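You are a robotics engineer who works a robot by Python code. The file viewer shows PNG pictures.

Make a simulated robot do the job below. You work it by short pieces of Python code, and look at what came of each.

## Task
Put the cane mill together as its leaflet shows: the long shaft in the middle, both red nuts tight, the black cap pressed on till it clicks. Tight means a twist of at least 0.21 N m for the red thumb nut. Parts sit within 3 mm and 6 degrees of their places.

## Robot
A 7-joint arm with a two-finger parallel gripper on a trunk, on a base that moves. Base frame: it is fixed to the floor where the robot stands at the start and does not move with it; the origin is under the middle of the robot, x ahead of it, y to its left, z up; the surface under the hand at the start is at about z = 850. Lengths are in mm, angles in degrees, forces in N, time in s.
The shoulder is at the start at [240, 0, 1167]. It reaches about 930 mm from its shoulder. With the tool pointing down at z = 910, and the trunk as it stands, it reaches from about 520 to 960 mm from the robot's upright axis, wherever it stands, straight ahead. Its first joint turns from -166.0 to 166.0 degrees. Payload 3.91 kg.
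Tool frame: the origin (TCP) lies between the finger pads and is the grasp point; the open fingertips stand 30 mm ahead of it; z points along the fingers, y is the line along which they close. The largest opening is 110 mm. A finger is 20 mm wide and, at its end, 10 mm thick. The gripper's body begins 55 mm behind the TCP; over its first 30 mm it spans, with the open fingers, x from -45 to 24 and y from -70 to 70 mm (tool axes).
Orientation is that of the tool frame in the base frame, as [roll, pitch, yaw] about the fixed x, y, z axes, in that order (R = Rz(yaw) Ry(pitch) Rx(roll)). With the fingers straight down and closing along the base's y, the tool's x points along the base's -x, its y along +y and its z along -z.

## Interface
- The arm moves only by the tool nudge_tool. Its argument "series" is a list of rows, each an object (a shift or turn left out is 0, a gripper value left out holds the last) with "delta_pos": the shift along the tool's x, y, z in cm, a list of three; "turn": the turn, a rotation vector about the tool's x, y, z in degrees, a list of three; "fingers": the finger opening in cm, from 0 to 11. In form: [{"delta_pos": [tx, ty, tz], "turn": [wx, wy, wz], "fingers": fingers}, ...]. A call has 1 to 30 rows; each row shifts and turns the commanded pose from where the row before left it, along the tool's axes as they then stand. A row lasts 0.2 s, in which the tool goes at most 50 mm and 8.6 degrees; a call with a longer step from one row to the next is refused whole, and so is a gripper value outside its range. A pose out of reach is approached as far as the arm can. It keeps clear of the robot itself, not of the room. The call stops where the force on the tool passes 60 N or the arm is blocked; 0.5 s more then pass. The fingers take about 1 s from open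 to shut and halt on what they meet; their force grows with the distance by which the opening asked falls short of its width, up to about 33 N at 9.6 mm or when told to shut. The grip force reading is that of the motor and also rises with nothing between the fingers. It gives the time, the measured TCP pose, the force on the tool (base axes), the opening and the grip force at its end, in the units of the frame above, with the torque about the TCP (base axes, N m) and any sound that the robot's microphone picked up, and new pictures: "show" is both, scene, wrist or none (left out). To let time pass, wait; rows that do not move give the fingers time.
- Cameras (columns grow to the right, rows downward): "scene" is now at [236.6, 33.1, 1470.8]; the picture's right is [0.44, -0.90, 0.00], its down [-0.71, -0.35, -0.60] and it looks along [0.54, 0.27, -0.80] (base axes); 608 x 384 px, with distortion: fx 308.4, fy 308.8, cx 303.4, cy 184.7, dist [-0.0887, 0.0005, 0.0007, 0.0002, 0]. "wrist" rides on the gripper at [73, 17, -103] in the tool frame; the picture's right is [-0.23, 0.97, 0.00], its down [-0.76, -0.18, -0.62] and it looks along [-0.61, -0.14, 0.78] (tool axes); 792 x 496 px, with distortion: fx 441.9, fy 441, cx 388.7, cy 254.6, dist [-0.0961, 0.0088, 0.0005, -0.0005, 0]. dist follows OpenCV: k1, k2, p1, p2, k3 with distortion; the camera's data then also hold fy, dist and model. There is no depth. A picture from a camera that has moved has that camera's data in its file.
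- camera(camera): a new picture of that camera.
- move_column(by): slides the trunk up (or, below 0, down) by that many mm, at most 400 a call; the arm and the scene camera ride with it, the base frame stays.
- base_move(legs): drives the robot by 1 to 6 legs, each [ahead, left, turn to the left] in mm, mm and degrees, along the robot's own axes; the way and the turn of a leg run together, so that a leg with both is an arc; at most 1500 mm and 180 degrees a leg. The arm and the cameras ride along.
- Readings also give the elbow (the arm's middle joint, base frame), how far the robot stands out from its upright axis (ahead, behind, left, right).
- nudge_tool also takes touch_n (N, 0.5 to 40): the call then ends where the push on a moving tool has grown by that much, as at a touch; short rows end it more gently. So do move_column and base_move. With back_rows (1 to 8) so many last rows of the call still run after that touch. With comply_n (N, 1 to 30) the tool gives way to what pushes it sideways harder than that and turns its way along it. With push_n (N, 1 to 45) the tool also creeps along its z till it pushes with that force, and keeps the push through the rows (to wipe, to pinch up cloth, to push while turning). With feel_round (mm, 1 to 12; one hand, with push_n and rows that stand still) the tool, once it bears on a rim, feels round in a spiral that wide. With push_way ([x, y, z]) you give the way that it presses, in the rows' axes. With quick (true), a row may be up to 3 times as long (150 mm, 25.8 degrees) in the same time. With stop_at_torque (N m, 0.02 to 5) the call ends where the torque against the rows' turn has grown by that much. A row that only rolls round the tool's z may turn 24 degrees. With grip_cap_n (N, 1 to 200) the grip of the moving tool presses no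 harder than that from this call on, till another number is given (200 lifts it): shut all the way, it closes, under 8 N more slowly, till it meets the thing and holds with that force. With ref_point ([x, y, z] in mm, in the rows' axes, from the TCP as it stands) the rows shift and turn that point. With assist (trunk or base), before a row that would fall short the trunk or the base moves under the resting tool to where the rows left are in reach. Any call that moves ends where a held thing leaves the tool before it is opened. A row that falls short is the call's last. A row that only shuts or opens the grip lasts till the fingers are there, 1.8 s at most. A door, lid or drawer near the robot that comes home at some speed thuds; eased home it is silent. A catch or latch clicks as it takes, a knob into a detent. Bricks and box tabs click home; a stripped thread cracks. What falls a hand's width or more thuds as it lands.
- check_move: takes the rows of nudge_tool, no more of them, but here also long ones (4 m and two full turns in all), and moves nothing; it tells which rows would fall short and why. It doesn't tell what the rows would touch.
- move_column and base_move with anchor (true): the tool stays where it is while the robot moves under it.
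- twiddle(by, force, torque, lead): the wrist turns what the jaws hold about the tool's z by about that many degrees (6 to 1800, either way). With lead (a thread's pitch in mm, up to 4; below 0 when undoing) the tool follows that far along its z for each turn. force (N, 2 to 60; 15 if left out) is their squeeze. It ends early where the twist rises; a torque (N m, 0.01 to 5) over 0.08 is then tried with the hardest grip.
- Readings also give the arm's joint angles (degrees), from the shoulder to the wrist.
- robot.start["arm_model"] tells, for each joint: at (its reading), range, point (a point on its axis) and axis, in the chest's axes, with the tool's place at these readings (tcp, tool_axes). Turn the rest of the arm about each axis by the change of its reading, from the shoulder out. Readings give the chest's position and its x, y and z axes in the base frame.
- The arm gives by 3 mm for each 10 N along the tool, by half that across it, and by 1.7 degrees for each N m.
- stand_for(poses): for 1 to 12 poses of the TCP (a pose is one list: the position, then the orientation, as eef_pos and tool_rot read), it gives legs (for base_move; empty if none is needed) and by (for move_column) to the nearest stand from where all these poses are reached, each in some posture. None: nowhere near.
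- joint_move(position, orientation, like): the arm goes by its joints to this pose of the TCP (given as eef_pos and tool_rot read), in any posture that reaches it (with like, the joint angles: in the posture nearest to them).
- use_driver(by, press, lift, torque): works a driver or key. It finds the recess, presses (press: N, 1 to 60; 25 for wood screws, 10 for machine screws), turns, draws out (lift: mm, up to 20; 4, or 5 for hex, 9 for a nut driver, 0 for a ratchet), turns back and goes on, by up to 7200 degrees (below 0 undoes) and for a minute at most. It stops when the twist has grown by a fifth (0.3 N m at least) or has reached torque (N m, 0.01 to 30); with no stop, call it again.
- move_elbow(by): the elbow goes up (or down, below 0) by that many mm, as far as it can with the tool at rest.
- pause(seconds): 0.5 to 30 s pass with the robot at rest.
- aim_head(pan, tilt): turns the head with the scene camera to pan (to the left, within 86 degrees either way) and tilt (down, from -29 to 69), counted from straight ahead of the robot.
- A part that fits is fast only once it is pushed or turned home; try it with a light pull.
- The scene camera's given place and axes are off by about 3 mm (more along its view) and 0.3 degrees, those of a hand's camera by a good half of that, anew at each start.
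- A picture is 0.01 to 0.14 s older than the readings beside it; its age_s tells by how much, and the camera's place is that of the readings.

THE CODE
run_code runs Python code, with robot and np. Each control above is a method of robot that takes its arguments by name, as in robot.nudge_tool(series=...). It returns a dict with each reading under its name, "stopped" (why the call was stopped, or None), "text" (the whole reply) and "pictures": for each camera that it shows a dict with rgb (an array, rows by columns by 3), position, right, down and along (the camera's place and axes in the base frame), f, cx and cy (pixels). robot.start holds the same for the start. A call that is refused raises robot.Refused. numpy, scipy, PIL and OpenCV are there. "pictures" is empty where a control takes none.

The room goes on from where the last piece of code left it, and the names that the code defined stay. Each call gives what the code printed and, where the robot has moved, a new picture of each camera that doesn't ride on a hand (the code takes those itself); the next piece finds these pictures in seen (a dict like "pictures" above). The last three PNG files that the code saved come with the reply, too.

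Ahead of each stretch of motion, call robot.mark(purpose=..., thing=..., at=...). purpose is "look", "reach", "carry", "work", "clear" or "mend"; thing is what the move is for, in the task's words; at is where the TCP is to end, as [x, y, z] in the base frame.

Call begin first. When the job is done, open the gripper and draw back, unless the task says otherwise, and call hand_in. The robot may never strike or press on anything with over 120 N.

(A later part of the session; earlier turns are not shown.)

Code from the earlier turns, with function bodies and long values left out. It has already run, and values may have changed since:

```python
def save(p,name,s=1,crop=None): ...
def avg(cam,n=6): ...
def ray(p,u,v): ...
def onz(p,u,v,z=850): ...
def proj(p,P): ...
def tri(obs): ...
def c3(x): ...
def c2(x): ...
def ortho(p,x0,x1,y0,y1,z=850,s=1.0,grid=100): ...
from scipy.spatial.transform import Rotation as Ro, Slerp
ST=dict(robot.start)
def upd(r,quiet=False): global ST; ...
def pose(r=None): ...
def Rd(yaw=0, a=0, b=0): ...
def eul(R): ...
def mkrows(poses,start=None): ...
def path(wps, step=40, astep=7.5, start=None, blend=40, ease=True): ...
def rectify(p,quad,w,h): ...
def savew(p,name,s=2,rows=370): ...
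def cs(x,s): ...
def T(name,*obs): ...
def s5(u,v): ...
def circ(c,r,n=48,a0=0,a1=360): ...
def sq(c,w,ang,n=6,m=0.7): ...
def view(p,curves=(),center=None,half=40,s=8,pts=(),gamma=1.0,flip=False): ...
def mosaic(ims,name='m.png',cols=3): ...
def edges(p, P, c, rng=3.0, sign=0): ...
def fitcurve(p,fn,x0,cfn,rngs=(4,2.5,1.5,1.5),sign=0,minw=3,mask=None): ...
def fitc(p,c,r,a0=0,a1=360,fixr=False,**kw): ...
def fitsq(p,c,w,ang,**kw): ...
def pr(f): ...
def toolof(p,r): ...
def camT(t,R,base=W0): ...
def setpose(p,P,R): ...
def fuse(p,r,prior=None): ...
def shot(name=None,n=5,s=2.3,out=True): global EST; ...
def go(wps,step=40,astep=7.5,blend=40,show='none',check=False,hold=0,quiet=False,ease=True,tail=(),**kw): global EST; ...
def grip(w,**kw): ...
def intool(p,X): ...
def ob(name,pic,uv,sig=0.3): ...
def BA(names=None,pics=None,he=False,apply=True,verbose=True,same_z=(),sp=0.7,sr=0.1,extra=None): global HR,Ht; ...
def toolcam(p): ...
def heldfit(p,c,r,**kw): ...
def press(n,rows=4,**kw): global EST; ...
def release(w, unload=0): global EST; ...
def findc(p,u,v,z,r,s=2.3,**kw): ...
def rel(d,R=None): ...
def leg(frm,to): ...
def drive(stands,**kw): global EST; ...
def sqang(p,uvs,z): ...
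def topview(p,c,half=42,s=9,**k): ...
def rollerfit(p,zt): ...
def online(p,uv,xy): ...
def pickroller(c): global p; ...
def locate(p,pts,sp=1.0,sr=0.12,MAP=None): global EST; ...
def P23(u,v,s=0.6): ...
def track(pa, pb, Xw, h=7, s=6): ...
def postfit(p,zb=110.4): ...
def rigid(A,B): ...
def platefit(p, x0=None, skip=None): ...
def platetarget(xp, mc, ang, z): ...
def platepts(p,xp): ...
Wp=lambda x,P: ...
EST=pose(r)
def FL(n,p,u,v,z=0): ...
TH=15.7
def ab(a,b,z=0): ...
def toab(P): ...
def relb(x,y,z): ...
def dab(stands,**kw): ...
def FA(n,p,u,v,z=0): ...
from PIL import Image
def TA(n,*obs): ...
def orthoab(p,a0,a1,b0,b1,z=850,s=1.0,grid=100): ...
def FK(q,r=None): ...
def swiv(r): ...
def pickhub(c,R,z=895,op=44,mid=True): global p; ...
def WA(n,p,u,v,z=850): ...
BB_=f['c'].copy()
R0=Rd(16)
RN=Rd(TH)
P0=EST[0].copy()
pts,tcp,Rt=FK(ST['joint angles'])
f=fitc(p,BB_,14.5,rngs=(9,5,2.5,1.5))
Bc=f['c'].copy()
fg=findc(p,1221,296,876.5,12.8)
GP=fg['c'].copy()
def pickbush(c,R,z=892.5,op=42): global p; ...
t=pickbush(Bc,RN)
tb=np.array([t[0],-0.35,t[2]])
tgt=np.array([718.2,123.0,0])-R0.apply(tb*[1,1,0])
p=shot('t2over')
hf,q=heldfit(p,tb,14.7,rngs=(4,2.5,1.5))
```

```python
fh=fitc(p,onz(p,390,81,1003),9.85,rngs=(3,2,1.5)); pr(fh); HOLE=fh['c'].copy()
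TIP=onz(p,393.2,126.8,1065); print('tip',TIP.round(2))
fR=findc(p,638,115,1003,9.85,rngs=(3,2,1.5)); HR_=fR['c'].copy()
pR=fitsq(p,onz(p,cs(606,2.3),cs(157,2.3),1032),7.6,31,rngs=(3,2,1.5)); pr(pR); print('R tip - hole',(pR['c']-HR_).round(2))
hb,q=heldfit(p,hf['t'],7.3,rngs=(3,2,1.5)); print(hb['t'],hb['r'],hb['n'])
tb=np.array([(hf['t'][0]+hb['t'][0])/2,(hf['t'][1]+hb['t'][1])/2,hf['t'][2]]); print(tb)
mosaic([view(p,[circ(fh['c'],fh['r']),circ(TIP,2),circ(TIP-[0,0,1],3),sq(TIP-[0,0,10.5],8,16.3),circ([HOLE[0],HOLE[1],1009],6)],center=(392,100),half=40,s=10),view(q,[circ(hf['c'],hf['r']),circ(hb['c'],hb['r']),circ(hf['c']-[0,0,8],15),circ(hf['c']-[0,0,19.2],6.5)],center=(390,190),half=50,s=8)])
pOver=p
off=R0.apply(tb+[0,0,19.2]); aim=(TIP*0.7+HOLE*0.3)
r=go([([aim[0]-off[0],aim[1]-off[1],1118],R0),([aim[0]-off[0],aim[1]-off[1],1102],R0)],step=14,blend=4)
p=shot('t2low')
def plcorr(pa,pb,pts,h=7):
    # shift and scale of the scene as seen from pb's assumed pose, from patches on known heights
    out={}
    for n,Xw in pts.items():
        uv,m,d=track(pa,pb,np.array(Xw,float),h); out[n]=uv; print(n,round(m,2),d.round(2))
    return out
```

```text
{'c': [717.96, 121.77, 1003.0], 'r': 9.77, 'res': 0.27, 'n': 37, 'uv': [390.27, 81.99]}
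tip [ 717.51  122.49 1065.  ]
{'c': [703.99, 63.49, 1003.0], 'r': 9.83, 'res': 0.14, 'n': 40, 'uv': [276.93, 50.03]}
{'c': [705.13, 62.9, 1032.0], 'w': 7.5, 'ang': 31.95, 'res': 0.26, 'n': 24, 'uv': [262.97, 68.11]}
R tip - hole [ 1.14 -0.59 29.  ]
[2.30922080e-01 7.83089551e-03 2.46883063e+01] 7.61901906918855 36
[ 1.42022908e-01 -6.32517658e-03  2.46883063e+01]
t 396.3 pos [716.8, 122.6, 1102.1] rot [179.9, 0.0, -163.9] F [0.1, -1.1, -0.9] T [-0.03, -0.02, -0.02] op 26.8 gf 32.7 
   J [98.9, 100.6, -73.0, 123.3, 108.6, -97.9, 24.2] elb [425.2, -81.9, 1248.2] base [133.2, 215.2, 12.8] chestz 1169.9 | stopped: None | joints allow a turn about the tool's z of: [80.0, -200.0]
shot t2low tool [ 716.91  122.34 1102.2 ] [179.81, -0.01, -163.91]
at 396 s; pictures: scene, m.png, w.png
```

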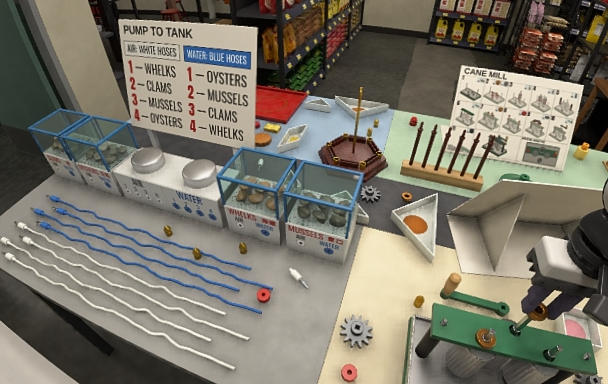

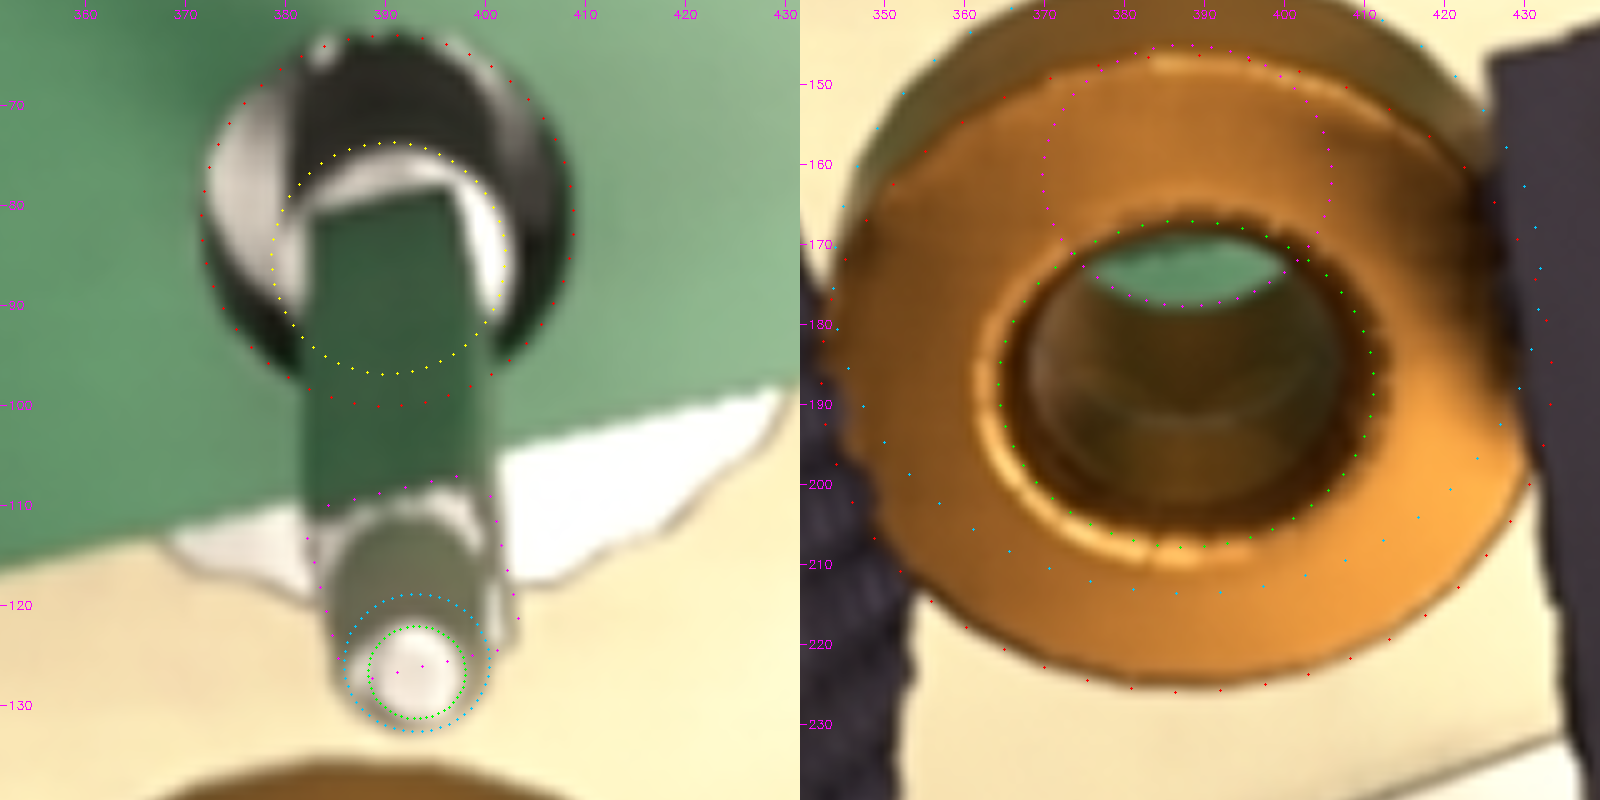

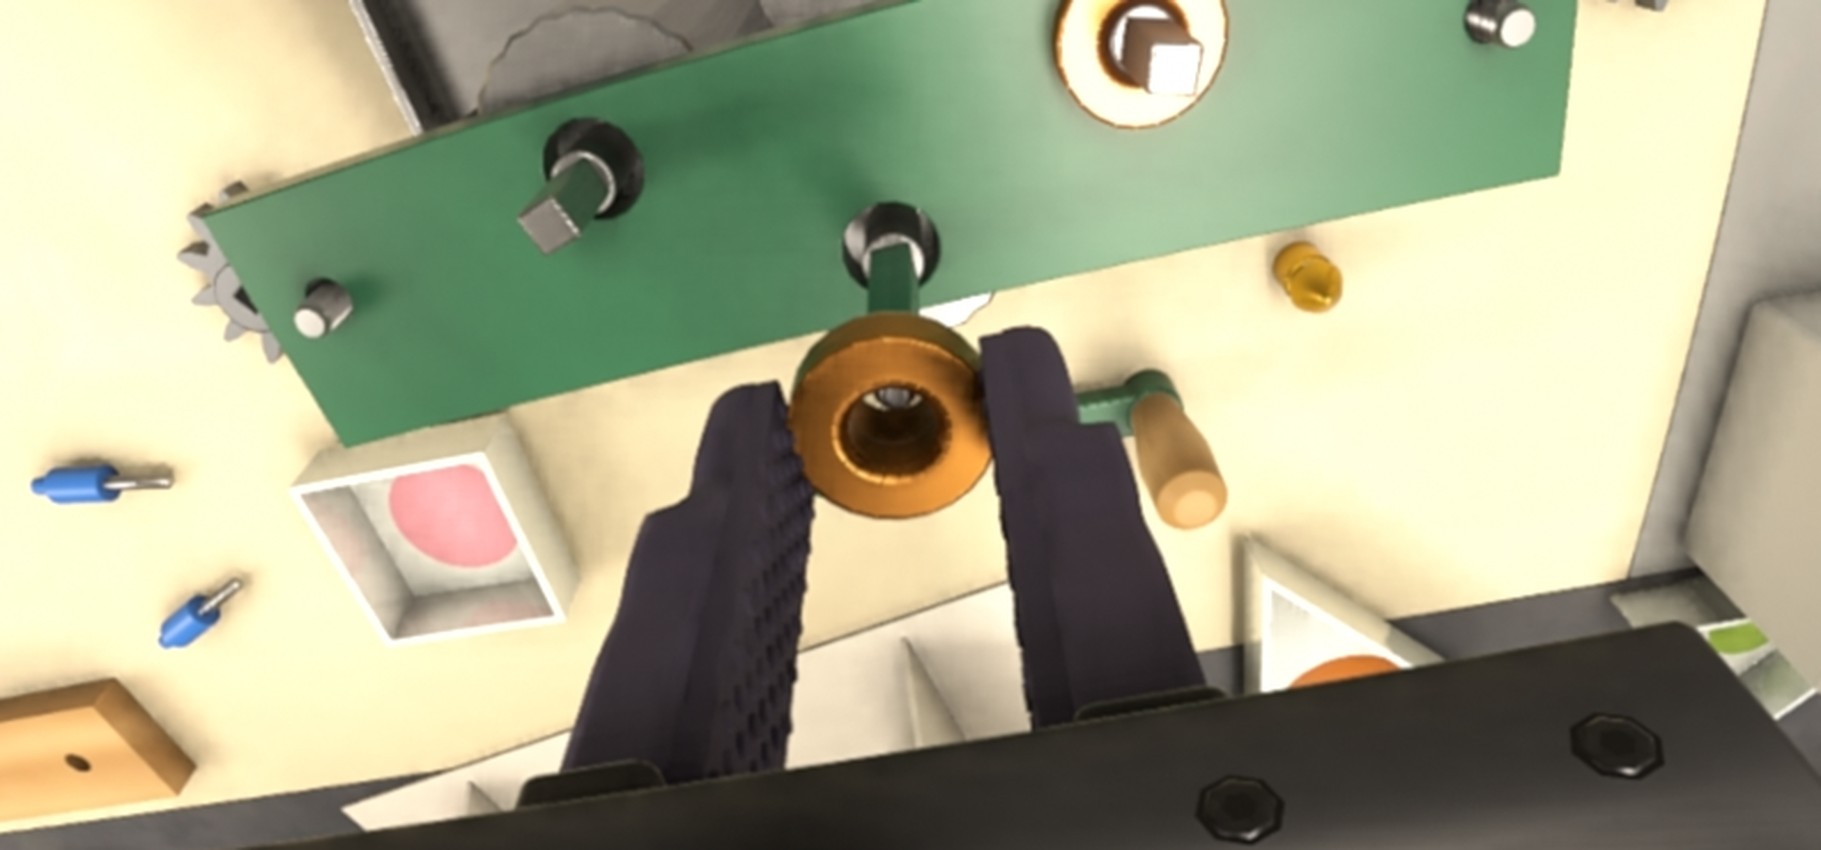

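```python
fh2=findc(p,891,248,1003,9.85,rngs=(3,2,1.5)); fR2=findc(p,593,168,1003,9.85,rngs=(3,2,1.5))
bot=p['tp']+p['tR'].apply(tb+[0,0,19.2]); d=fh2['c']-bot; dt=d+(TIP-HOLE)*0.85; print('hole-bottom',d.round(2),'tip-bottom',dt.round(2))
assert np.abs(d[:2]).max()<2.5
robot.mark(purpose="work",thing="bush",at=[float(EST[0][0]),float(EST[0][1]),1035.5])
P0=EST[0].copy(); Rc=EST[1]; dz=1011+tb[2]-P0[2]
r=go([(P0+[dt[0],dt[1],-3],Rc),(P0+[dt[0],dt[1],-12],Rc),(P0+[d[0],d[1],-45],Rc),(P0+[d[0],d[1],dz-3],Rc)],step=4.5,blend=0,ease=False,touch_n=12)
p=shot('t2in')
```

```text
{'c': [717.17, 122.28, 1003.0], 'r': 9.83, 'res': 0.1, 'n': 37, 'uv': [387.25, 108.42]}
{'c': [703.43, 63.93, 1003.0], 'r': 9.85, 'res': 0.13, 'n': 43, 'uv': [257.59, 73.45]}
hole-bottom [  0.44  -0.16 -55.31] tip-bottom [ 0.06  0.45 -2.61]
t 399.8 pos [719.1, 123.0, 1034.3] rot [179.9, 0.1, -163.9] F [0.2, -0.6, 2.1] T [0.02, 0.0, 0.06] op 26.8 gf 32.9 
   J [99.1, 97.0, -81.4, 126.4, 100.9, -92.5, 24.9] elb [423.5, -89.7, 1215.5] base [133.2, 215.2, 12.8] chestz 1167.4 | stopped: None | joints allow a turn about the tool's z of: [150.0, -190.0]
shot t2in tool [ 718.23  122.7  1034.08] [179.82, 0.07, -163.94]
at 400 s; pictures: scene, w.png
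```

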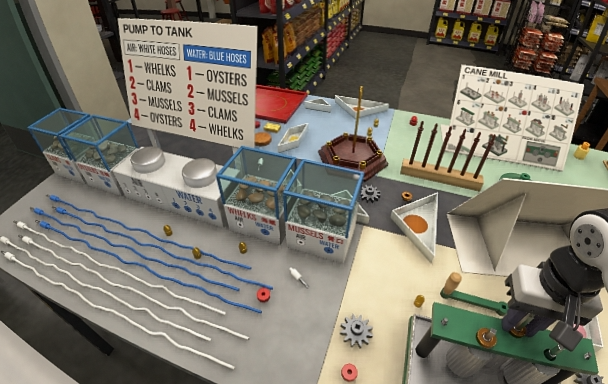

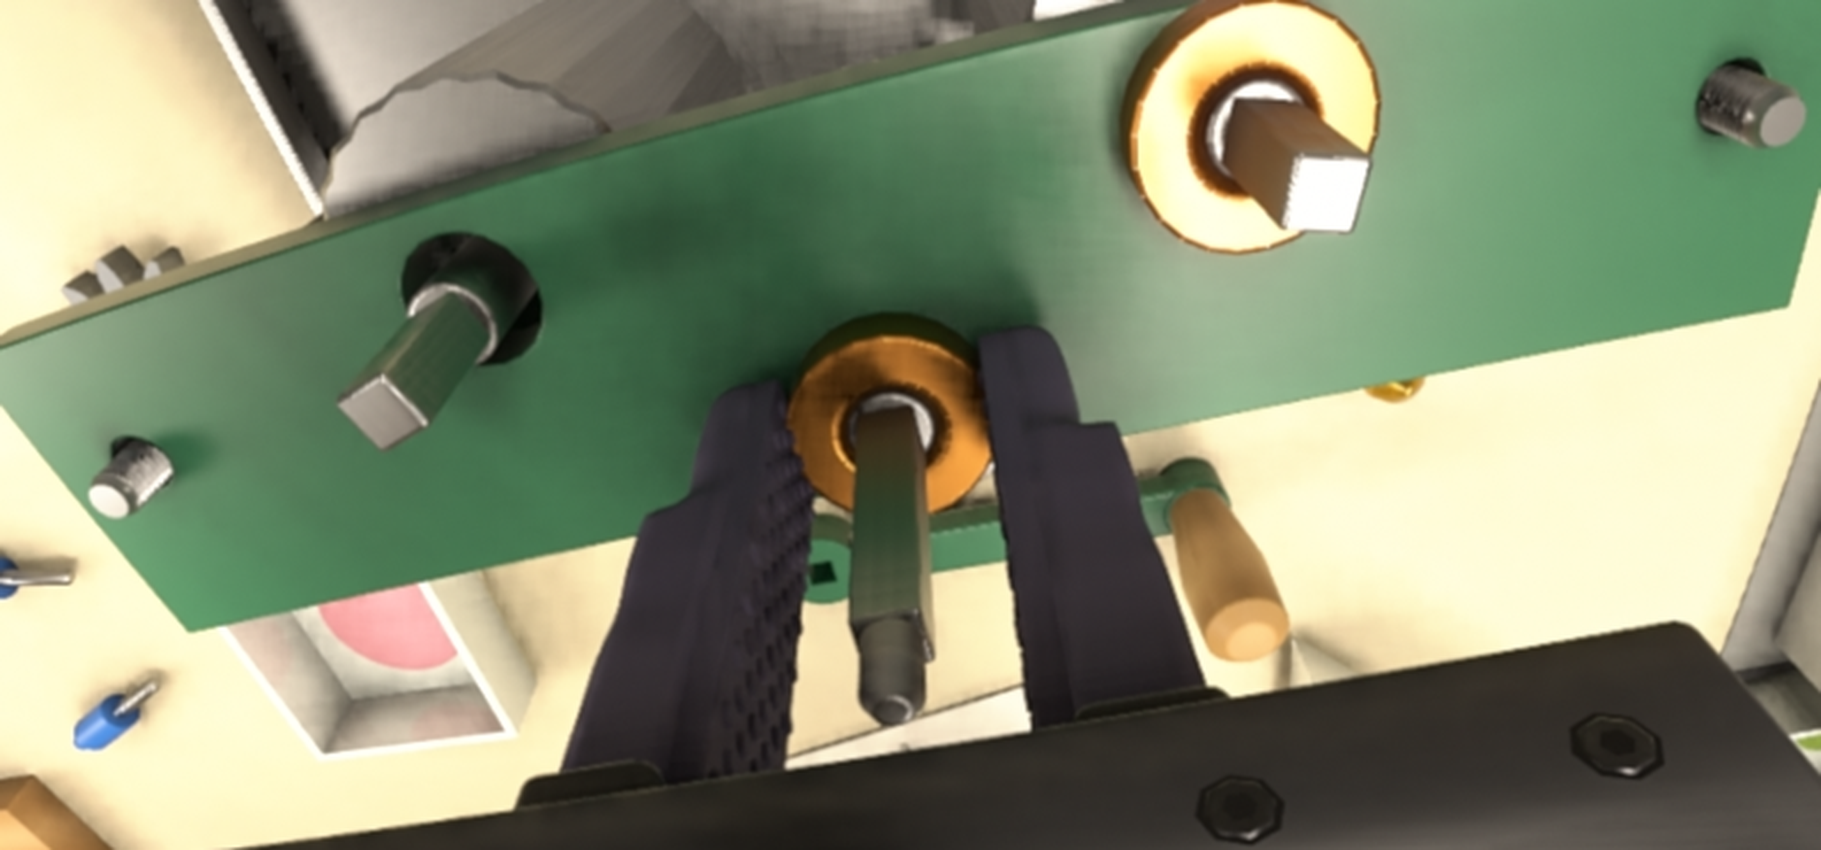

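```python
r=press(9,3); print(ST['eef_pos'])
r=release(42,unload=3.0)
p=shot('t2rel',out=False)
RA8=Rd(TH,8); zt=RA8.apply([0,0,1.]); Ac=np.array([*(ab(1139,114.5))[:2],869.2])
robot.mark(purpose="reach",thing="bush",at=[float(x) for x in Ac-zt*24.5])
P0=EST[0].copy()
r=go([([P0[0],P0[1],1125],R0,42),(ab(1000,105,1120),Rd(TH,4),42),(Ac-zt*190,RA8,42),(Ac-zt*108,RA8,42)],step=45,blend=40)
p=shot('t3pick')
pts,tcp,Rt=FK(ST['joint angles']); print([toab(x).round() for x in pts],toab(tcp).round())
f=fitc(p,Ac,14.5,rngs=(9,5,2.5,1.5)); pr(f); print(toab(f['c']))
```

```text
t 400.6 pos [719.0, 122.9, 1034.3] rot [179.9, 0.1, -163.9] F [-0.1, -0.3, 8.0] T [0.02, 0.03, 0.04] op 26.8 gf 33.0 
   J [99.1, 96.9, -81.5, 126.4, 100.8, -92.5, 24.8] elb [423.5, -89.7, 1215.5] base [133.2, 215.2, 12.8] chestz 1167.4 | stopped: None | mean force: [-0.25, 0.42, 6.29] joints allow a turn about the tool's z of: [150.0, -190.0]
[719.0, 122.9, 1034.3]
t 401.5 pos [717.5, 123.3, 1033.6] rot [179.9, 0.1, -163.9] F [0.3, 1.1, 2.4] T [-0.02, 0.01, -0.02] op 41.7 gf 0.2 
   J [99.3, 96.8, -81.7, 126.6, 100.5, -92.4, 24.9] elb [423.6, -87.7, 1212.4] base [133.2, 215.2, 12.8] chestz 1167.2 | stopped: None | joints allow a turn about the tool's z of: [150.0, -190.0]
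shot t2rel tool [ 717.81  123.04 1033.46] [179.84, 0.12, -163.91]
t 405.8 pos [1051.5, 414.4, 976.1] rot [-179.9, 8.2, -164.5] F [0.3, -0.6, 0.7] T [-0.01, -0.02, 0.03] op 42.1 gf 0.1 
   J [28.0, 93.5, -95.3, 54.7, 92.4, -80.2, 24.2] elb [722.2, 209.0, 1189.7] base [133.2, 215.2, 12.8] chestz 1170.6 | stopped: None | joints allow a turn about the tool's z of: [150.0, -190.0]
shot t3pick tool [1051.53  414.55  975.44] [-179.89, 8.19, -164.53]
[array([ 425.,  158., 1271.]), array([ 425.,  158., 1171.]), array([ 518.,  102., 1177.]), array([ 752.,    3., 1189.]), array([ 871.,   17., 1188.]), array([1096.,  115., 1179.]), array([1106.,  115., 1109.])] [1125.  115.  976.]
{'c': [1066.8, 417.73, 869.2], 'r': 14.64, 'res': 0.25, 'n': 48, 'uv': [386.62, 102.53]}
[1140.03815731  113.46431601  869.2       ]
at 406 s; pictures: scene, w.png
```

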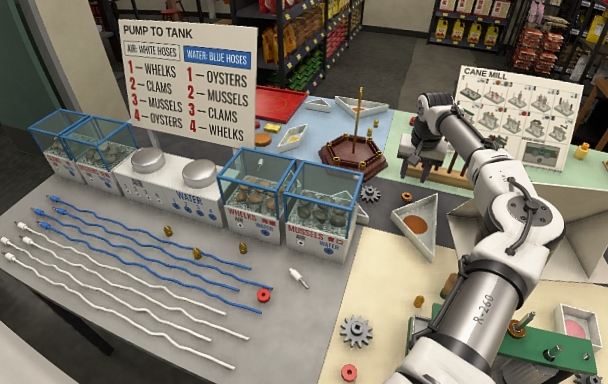

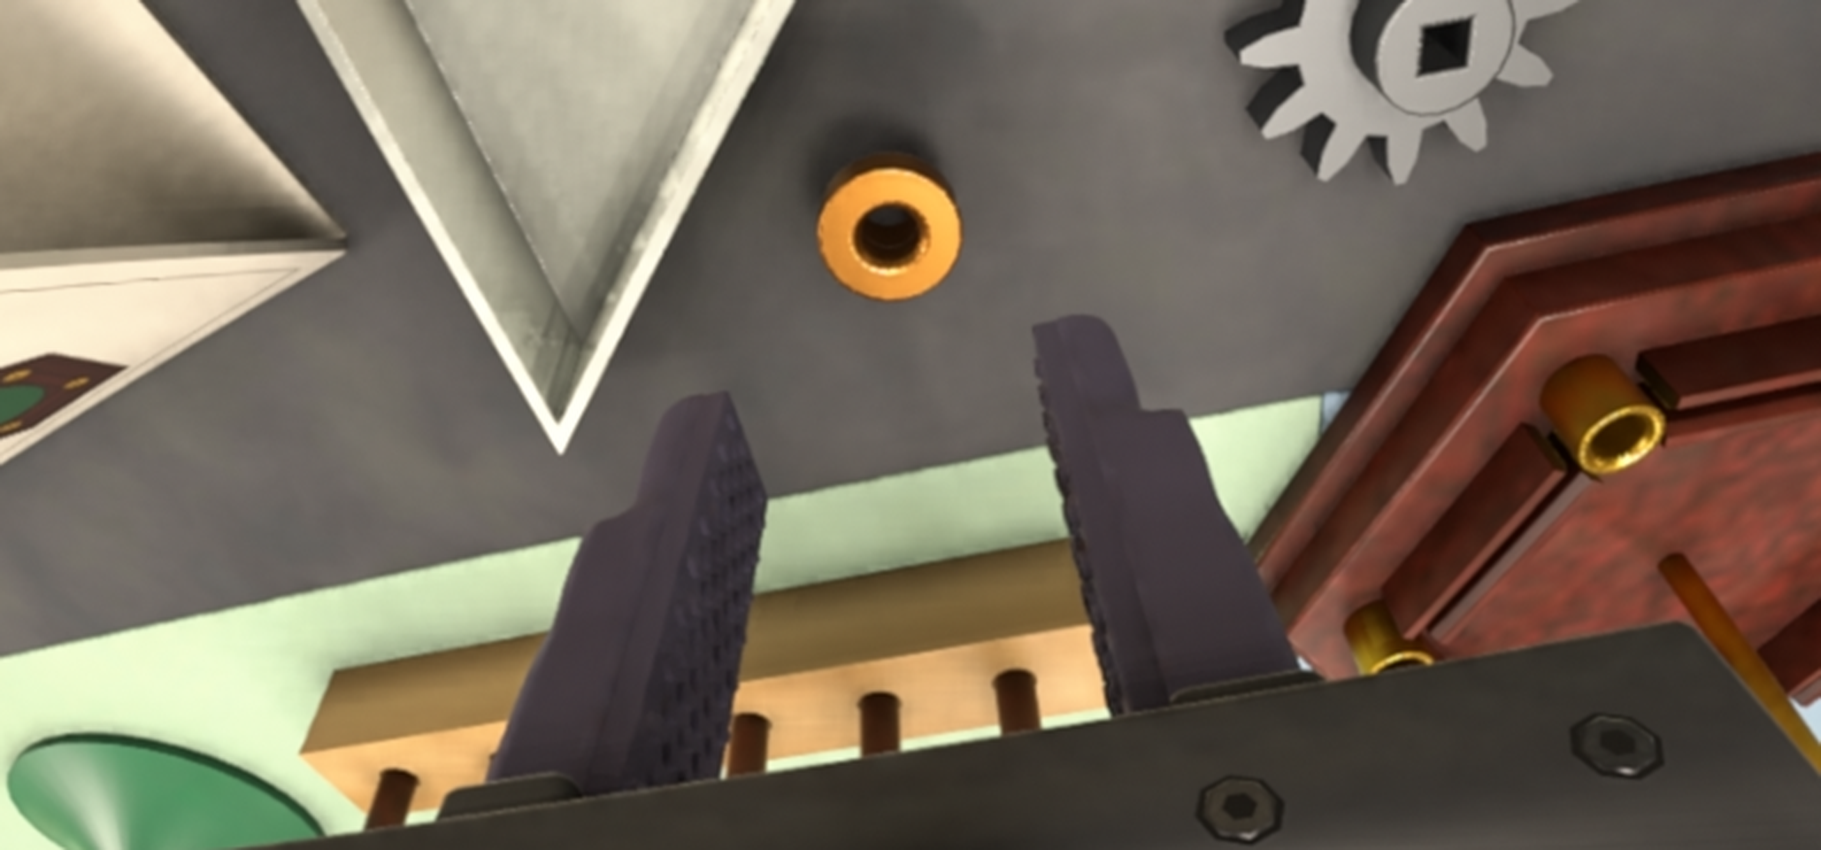

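```python
Ac=f['c'].copy()
t=pickbush(Ac,RA8,z=894.0); Rgrip=p['tR']; tb=np.array([t[0],-0.3,t[2]])
axb=Rgrip.inv().apply([0,0,-1.]); print('bush axis in tool',axb.round(3))
R8=Ro.from_euler('z',0.3,degrees=True)*RA8
tgt=np.array([704.9,63.4,1080.0])-R8.apply(tb)
robot.mark(purpose="carry",thing="bush",at=[float(tgt[0]),float(tgt[1]),1035.5])
r=go([(Ac-zt*190,RA8),(ab(980,90,1150),RA8),([tgt[0]+5,tgt[1]+15,1150],R8),([tgt[0],tgt[1],1108],R8)],step=45,blend=45)
p=shot('t3over')
def heldtilt(p,tb,ax,r,**kw):
    # fit a ring of a held part whose axis (tool frame, pointing down) is ax; gives its centre in the tool frame
    Rl=Ro.align_vectors([[0,0,-1.]],[ax])[0]     # tool -> level frame
    q=dict(p); setpose(q,np.zeros(3),Rl)
    f=fitc(q,Rl.apply(tb),r,**kw); f['t']=Rl.inv().apply(f['c']); return f,q
hf,q=heldtilt(p,tb,axb,14.7,rngs=(4,2.5,1.5)); print(hf['t'],hf['r'],hf['n'])
hb,q=heldtilt(p,hf['t'],axb,7.4,rngs=(3,2,1.5)); print(hb['t'],hb['r'],hb['n'])
Image.fromarray(view(q,[circ(hf['c'],hf['r']),circ(hb['c'],hb['r']),circ(hf['c']-[0,0,8],15),circ(hf['c']-[0,0,19.2],6.5)],center=(390,150),half=(70,95),s=6)).save('a.png')
```

```text
t 407.2 pos [1064.5, 416.8, 894.9] rot [-179.9, 7.9, -164.1] F [-0.1, -0.5, 0.1] T [-0.02, 0.01, -0.01] op 42.1 gf 0.0 
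   J [24.3, 86.8, -97.8, 47.1, 90.1, -74.7, 20.3] elb [725.7, 232.5, 1144.9] base [133.2, 215.2, 12.8] chestz 1170.6 | stopped: None | joints allow a turn about the tool's z of: [150.0, -190.0]
shot pre tool [1064.01  416.01  894.2 ] [-179.92, 7.93, -164.11]
{'c': [1067.22, 417.1, 869.2], 'r': 14.66, 'res': 0.24, 'n': 48, 'uv': [388.49, 187.58]}
[ 0.09569998  0.20222816 25.22405211]
t 408.6 pos [1063.7, 417.5, 894.9] rot [-179.9, 7.9, -164.1] F [-0.1, -0.5, -0.1] T [0.04, 0.03, -0.03] op 28.9 gf 32.6 
   J [24.4, 86.8, -97.7, 47.2, 90.0, -74.7, 20.4] elb [726.6, 227.8, 1144.0] base [133.2, 215.2, 12.8] chestz 1170.6 | stopped: None | mean force: [-0.02, -0.1, -0.19] joints allow a turn about the tool's z of: [150.0, -190.0]
bush axis in tool [0.138 0.001 0.99 ]
t 412.7 pos [703.0, 63.0, 1108.8] rot [-179.9, 7.9, -164.0] F [-0.9, -0.6, 0.2] T [0.01, 0.0, -0.01] op 28.9 gf 32.9 
   J [109.6, 96.1, -69.0, 123.8, 105.1, -95.9, 14.0] elb [356.3, -90.4, 1216.1] base [133.2, 215.2, 12.8] chestz 1165.3 | stopped: None | joints allow a turn about the tool's z of: [120.0, -190.0]
shot t3over tool [ 702.21   62.74 1108.55] [-179.89, 7.94, -164.03]
[-0.41227714  0.12409448 25.2942175 ] 14.786468057847783 41
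[-0.23658802  0.03980717 25.26986633] 7.398313693621713 36
at 413 s; pictures: scene, w.png, a.png
```

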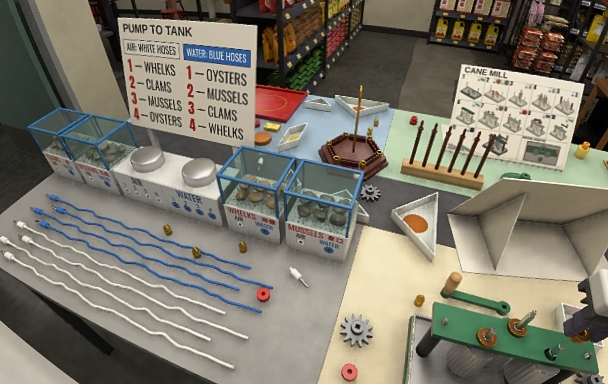

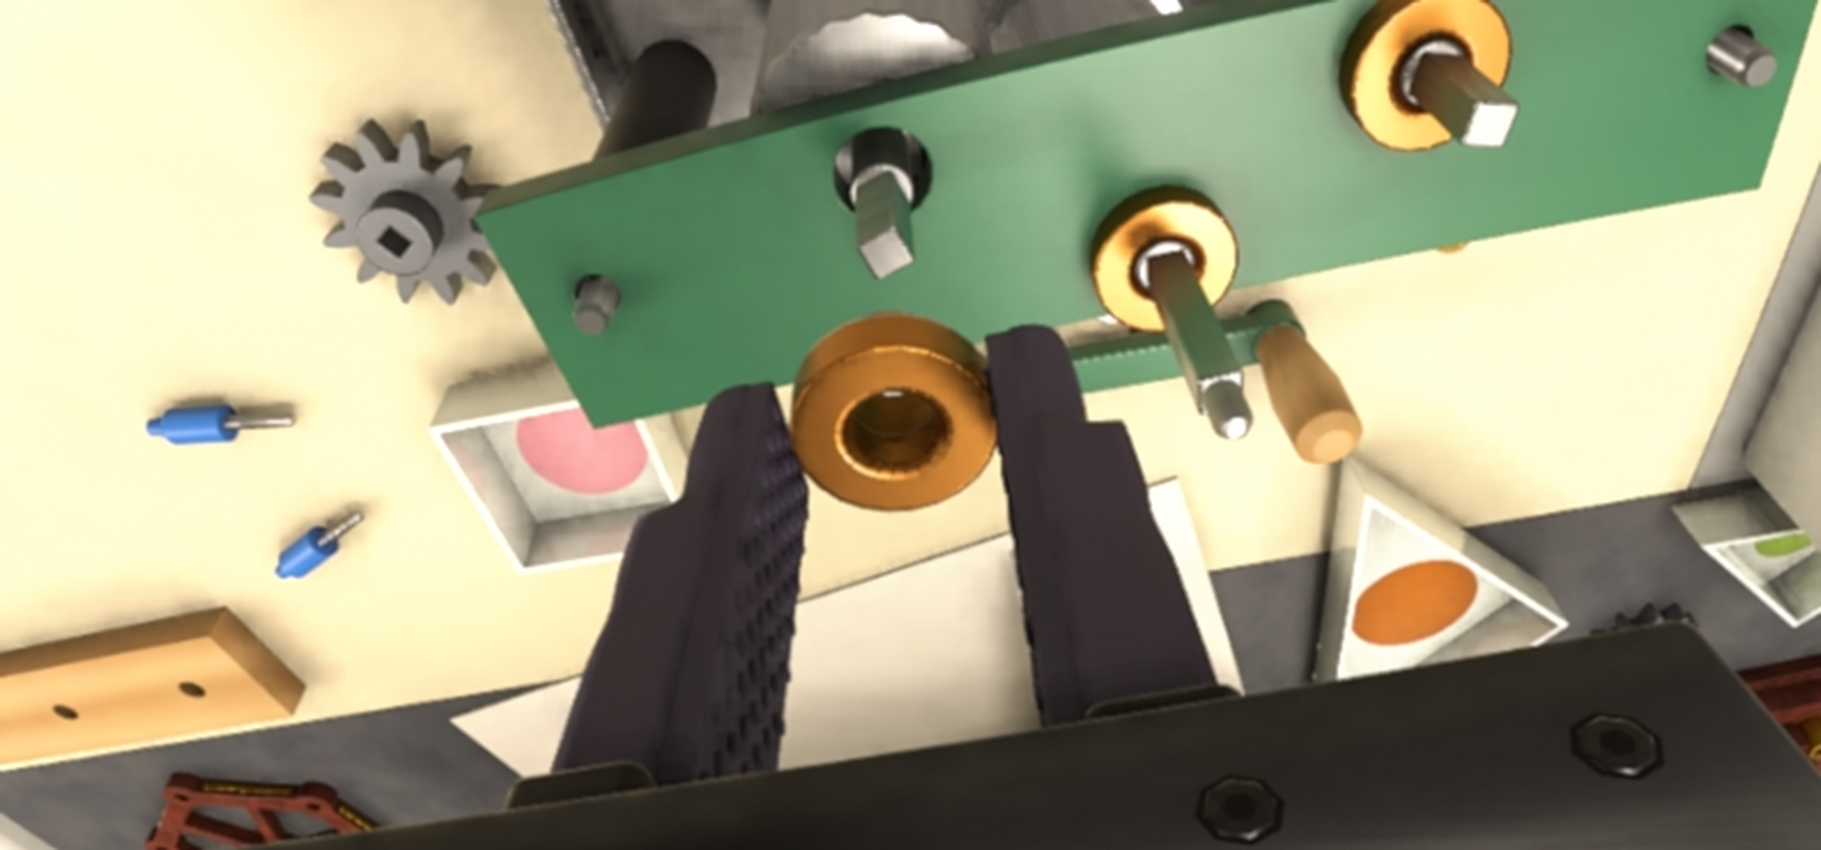

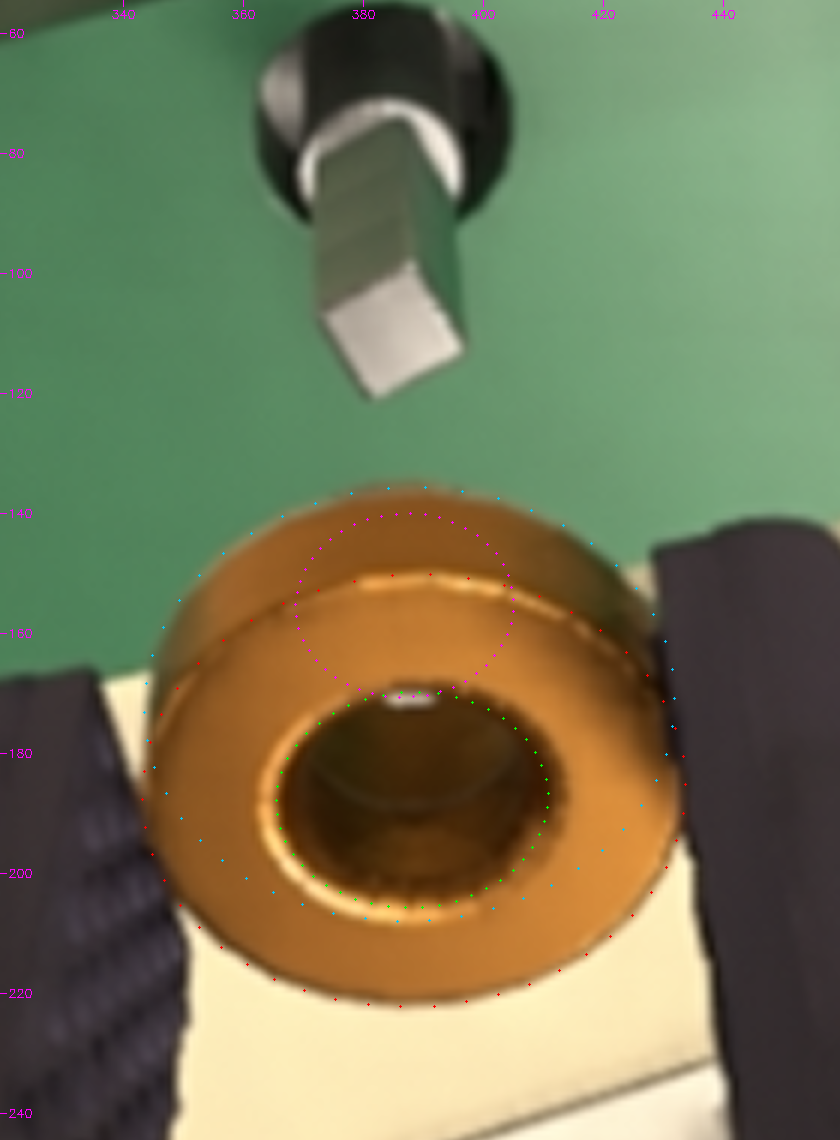

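```python
tb=(hf['t']+hb['t'])/2
fh=fitc(p,onz(p,383.5,75,1003),9.85,rngs=(3,2,1.5)); pr(fh); HOLE=fh['c'].copy()
fs=fitsq(p,onz(p,385,110,1032),7.6,31,rngs=(3,2,1.5)); pr(fs); TIP=fs['c'].copy(); print('tip-hole',(TIP-HOLE).round(2))
bb=tb+axb*19.2
tg=np.array([TIP[0],TIP[1],1035.0])-R8.apply(bb)
r=go([(tg,R8)],step=14)
p=shot('t3low')
fh2=fitc(p,HOLE,9.85,rngs=(5,3,2,1.5)); pr(fh2)
bot=p['tp']+p['tR'].apply(bb); d=fh2['c']-bot; dt=d+(TIP-HOLE); print('hole-bottom',d.round(2),'tip-bottom',dt.round(2))
Image.fromarray(view(p,[circ(fh2['c'],fh2['r']),circ(bot,6.5),sq(bot+dt,7.6,fs['ang'])],center=(390,140),half=(70,70),s=7)).save('a.png')
```

```text
{'c': [703.4, 63.86, 1003.0], 'r': 9.81, 'res': 0.11, 'n': 39, 'uv': [383.58, 75.82]}
{'c': [705.17, 63.94, 1032.0], 'w': 7.19, 'ang': 32.47, 'res': 0.11, 'n': 24, 'uv': [385.11, 110.04]}
tip-hole [ 1.77  0.09 29.  ]
t 413.9 pos [700.5, 61.7, 1079.6] rot [-180.0, 7.9, -164.0] F [0.8, 0.3, -1.2] T [-0.02, -0.01, -0.01] op 28.9 gf 32.9 
   J [110.1, 93.6, -72.2, 125.7, 101.5, -94.4, 14.2] elb [354.8, -92.6, 1200.2] base [133.2, 215.2, 12.8] chestz 1165.4 | stopped: None | joints allow a turn about the tool's z of: [160.0, -180.0]
shot t3low tool [ 700.73   62.06 1079.56] [-179.99, 7.93, -164.07]
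{'c': [702.72, 63.31, 1003.0], 'r': 9.82, 'res': 0.13, 'n': 40, 'uv': [385.03, 108.0]}
hole-bottom [ -1.64   0.11 -32.36] tip-bottom [ 0.13  0.2  -3.36]
at 414 s; pictures: scene, w.png, a.png
```

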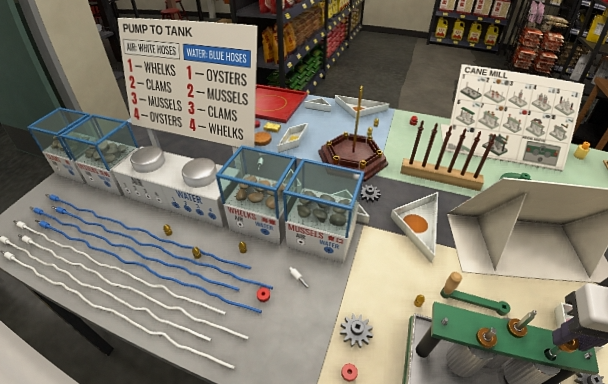

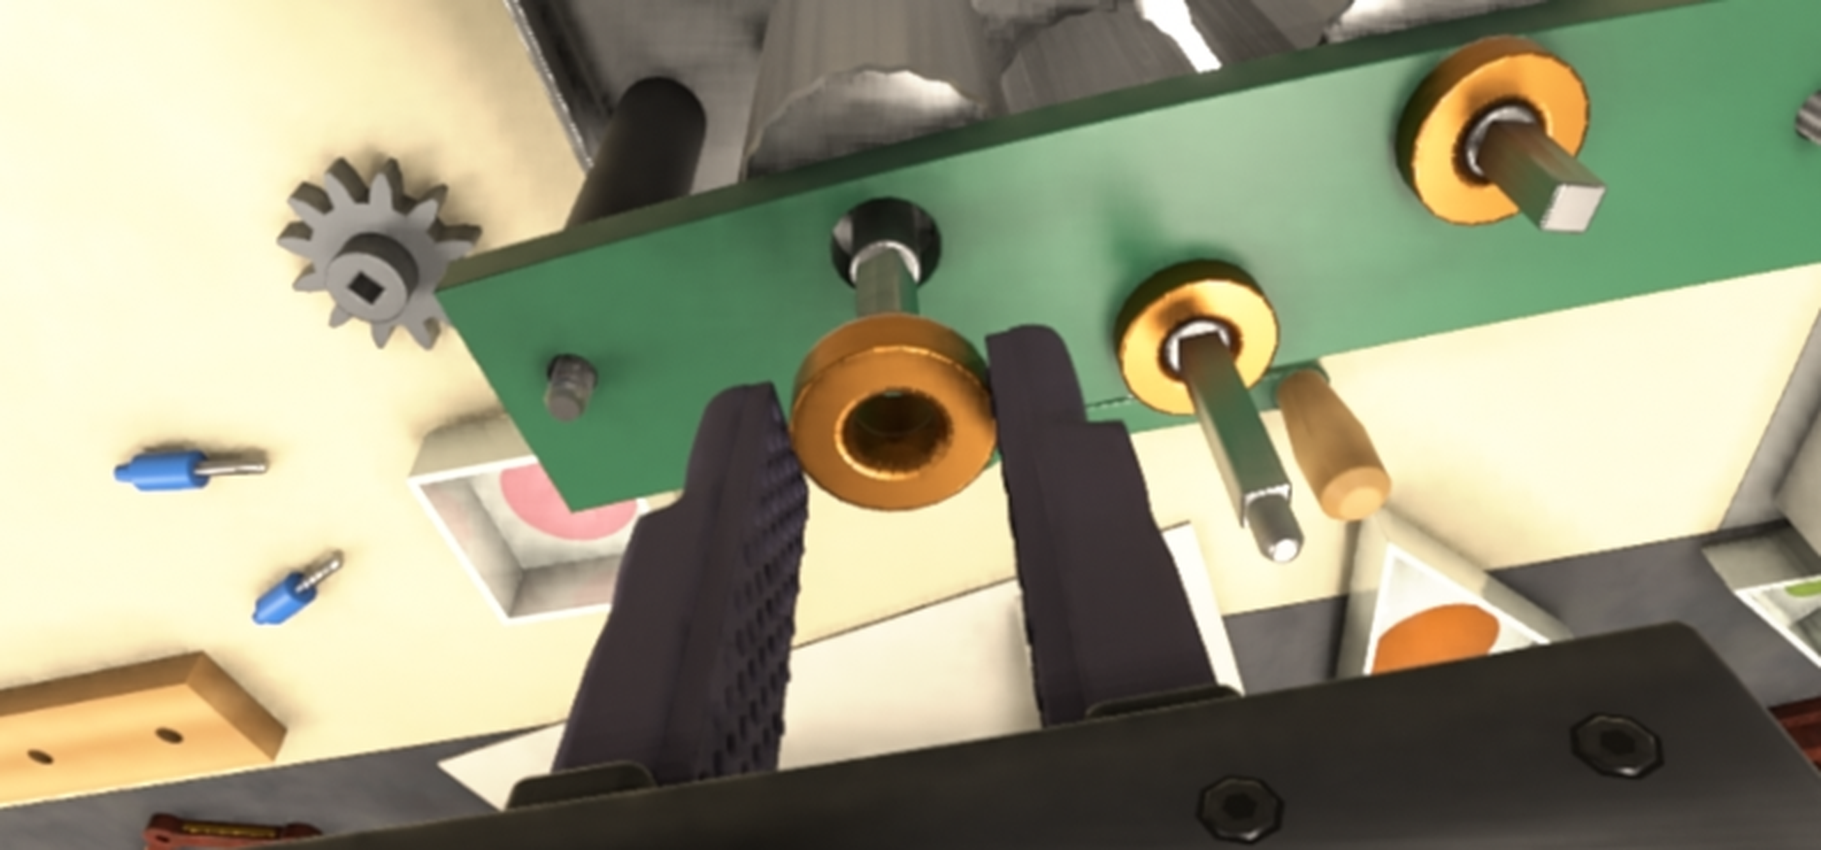

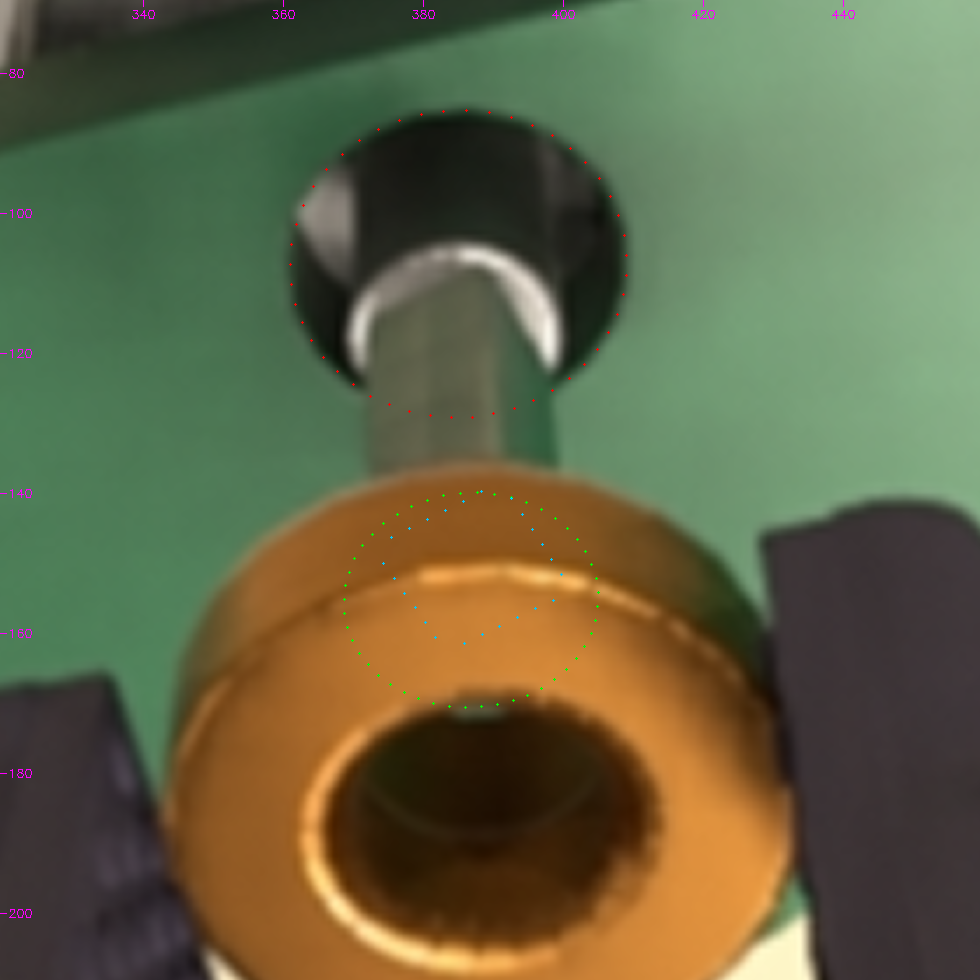

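```python
robot.mark(purpose="work",thing="bush",at=[float(EST[0][0]),float(EST[0][1]),1036.0])
P0=EST[0].copy(); Rc=EST[1]; dz=1011+25.0-P0[2]
r=go([(P0+[0,0.1,-8],Rc),(P0+[d[0]-0.3,d[1],-22],Rc),(P0+[d[0]-0.3,d[1],dz-3],Rc)],step=3.8,blend=0,ease=False,touch_n=12)
p=shot('t3in')
```

```text
t 416.7 pos [700.6, 63.5, 1036.5] rot [-179.9, 8.1, -164.1] F [1.0, -0.6, 8.1] T [0.04, -0.01, -0.01] op 28.9 gf 32.6 
   J [111.2, 90.4, -77.8, 128.0, 95.8, -91.5, 14.2] elb [352.0, -94.2, 1172.4] base [133.2, 215.2, 12.8] chestz 1165.7 | stopped: None | joints allow a turn about the tool's z of: [160.0, -180.0]
shot t3in tool [ 699.8    63.09 1036.35] [-179.95, 8.12, -164.04]
at 417 s; pictures: scene, w.png
```

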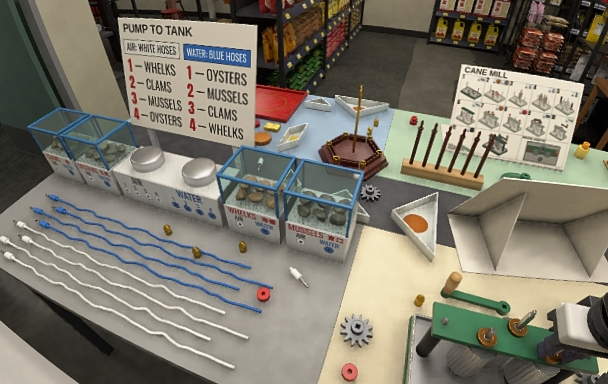

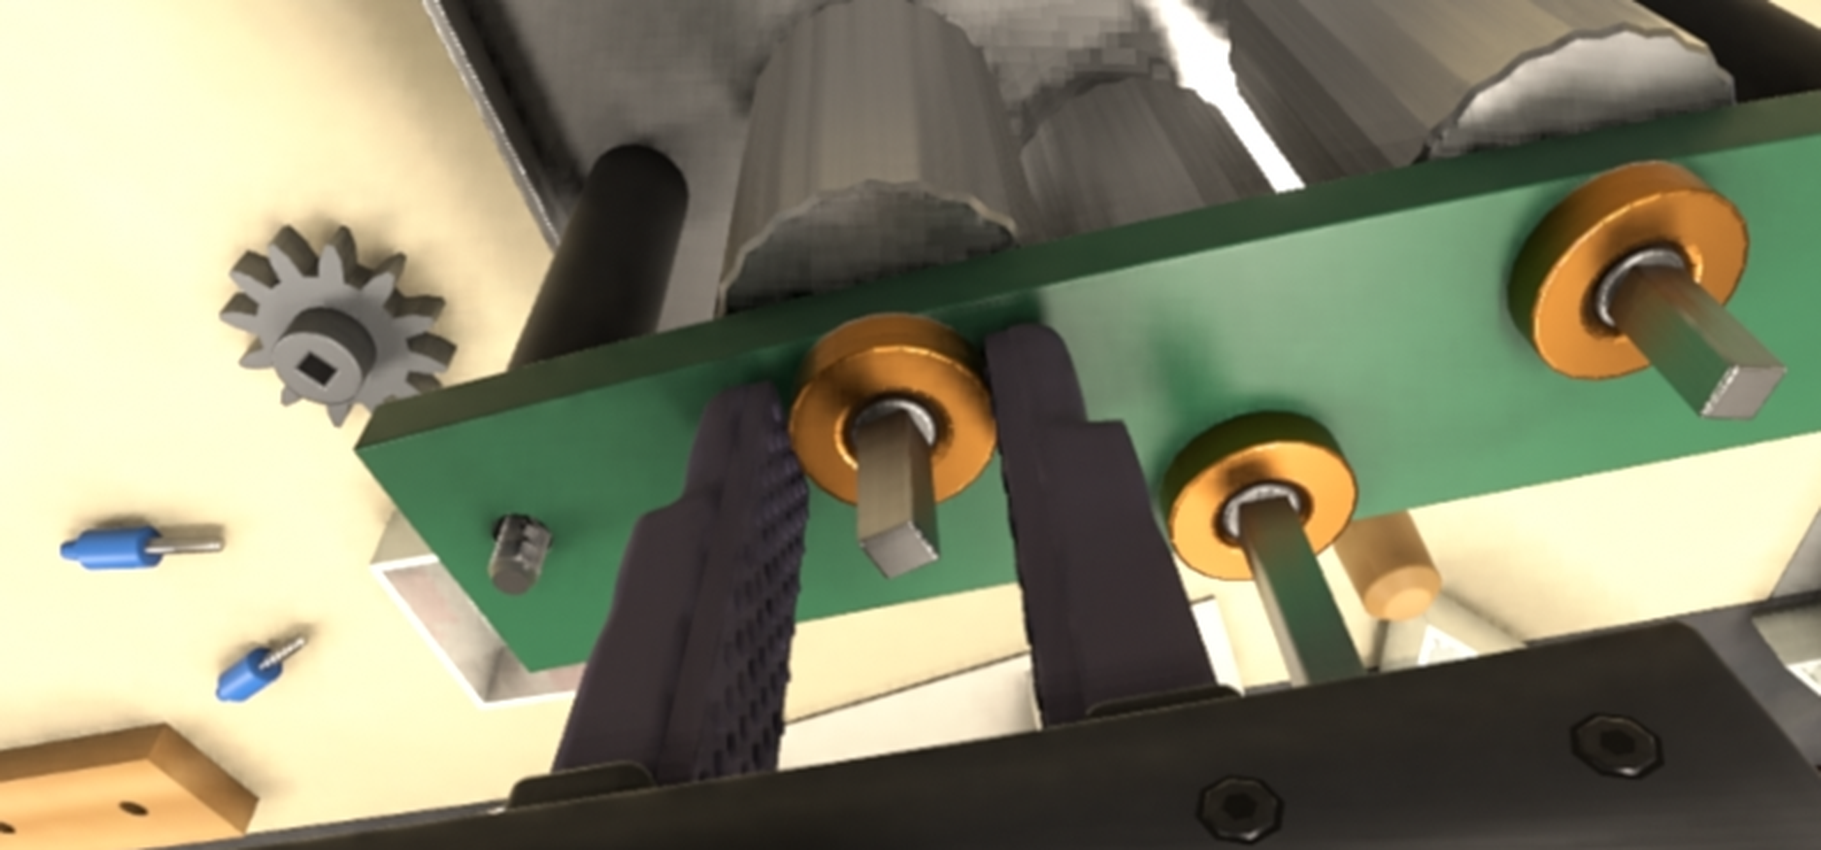

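```python
r=release(42,unload=2.8)
p=shot('t3rel',out=False)
N2=np.array([588.3,560.5,866.0])
robot.mark(purpose="reach",thing="red nut",at=[588.3,560.5,884.0])
P0=EST[0].copy()
r=go([(P0+[0,0,85],R8,46),(ab(712,300,1112),RN,46),(N2+[0,0,170],RN,46),(N2+[0,0,100],RN,46)],step=45,blend=45)
p=shot('n2over')
pts,tcp,Rt=FK(ST['joint angles']); print([toab(x).round() for x in pts],toab(tcp).round())
mosaic([view(p,center=N2,half=60,s=7),topview(p,N2,half=45,s=9)])
```

```text
t 417.6 pos [700.0, 62.0, 1034.0] rot [179.6, 8.1, -164.1] F [-0.5, 0.5, 1.0] T [0.01, 0.01, 0.02] op 41.8 gf 0.1 
   J [111.2, 90.2, -77.8, 127.8, 96.1, -91.6, 14.0] elb [348.0, -95.9, 1175.0] base [133.2, 215.2, 12.8] chestz 1165.4 | stopped: None | joints allow a turn about the tool's z of: [160.0, -180.0]
shot t3rel tool [ 699.88   62.18 1034.16] [179.58, 8.09, -164.08]
t 421.6 pos [585.6, 561.1, 964.5] rot [-179.9, -0.2, -164.2] F [-0.3, 1.0, 0.3] T [0.01, 0.0, -0.02] op 45.7 gf 0.0 
   J [24.0, 101.5, -95.2, 130.1, 95.8, -78.7, 102.0] elb [721.2, 231.6, 1236.0] base [133.2, 215.2, 12.8] chestz 1168.8 | stopped: None | joints allow a turn about the tool's z of: [70.0, -270.0]
shot n2over tool [585.2  560.94 964.86] [-179.91, -0.24, -164.21]
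[array([ 425.,  157., 1269.]), array([ 425.,  157., 1169.]), array([ 520.,  109., 1190.]), array([ 756.,   28., 1238.]), array([ 767.,  147., 1218.]), array([ 716.,  382., 1170.]), array([ 716.,  381., 1100.])] [715. 381. 965.]
at 422 s; pictures: scene, w.png, m.png
```

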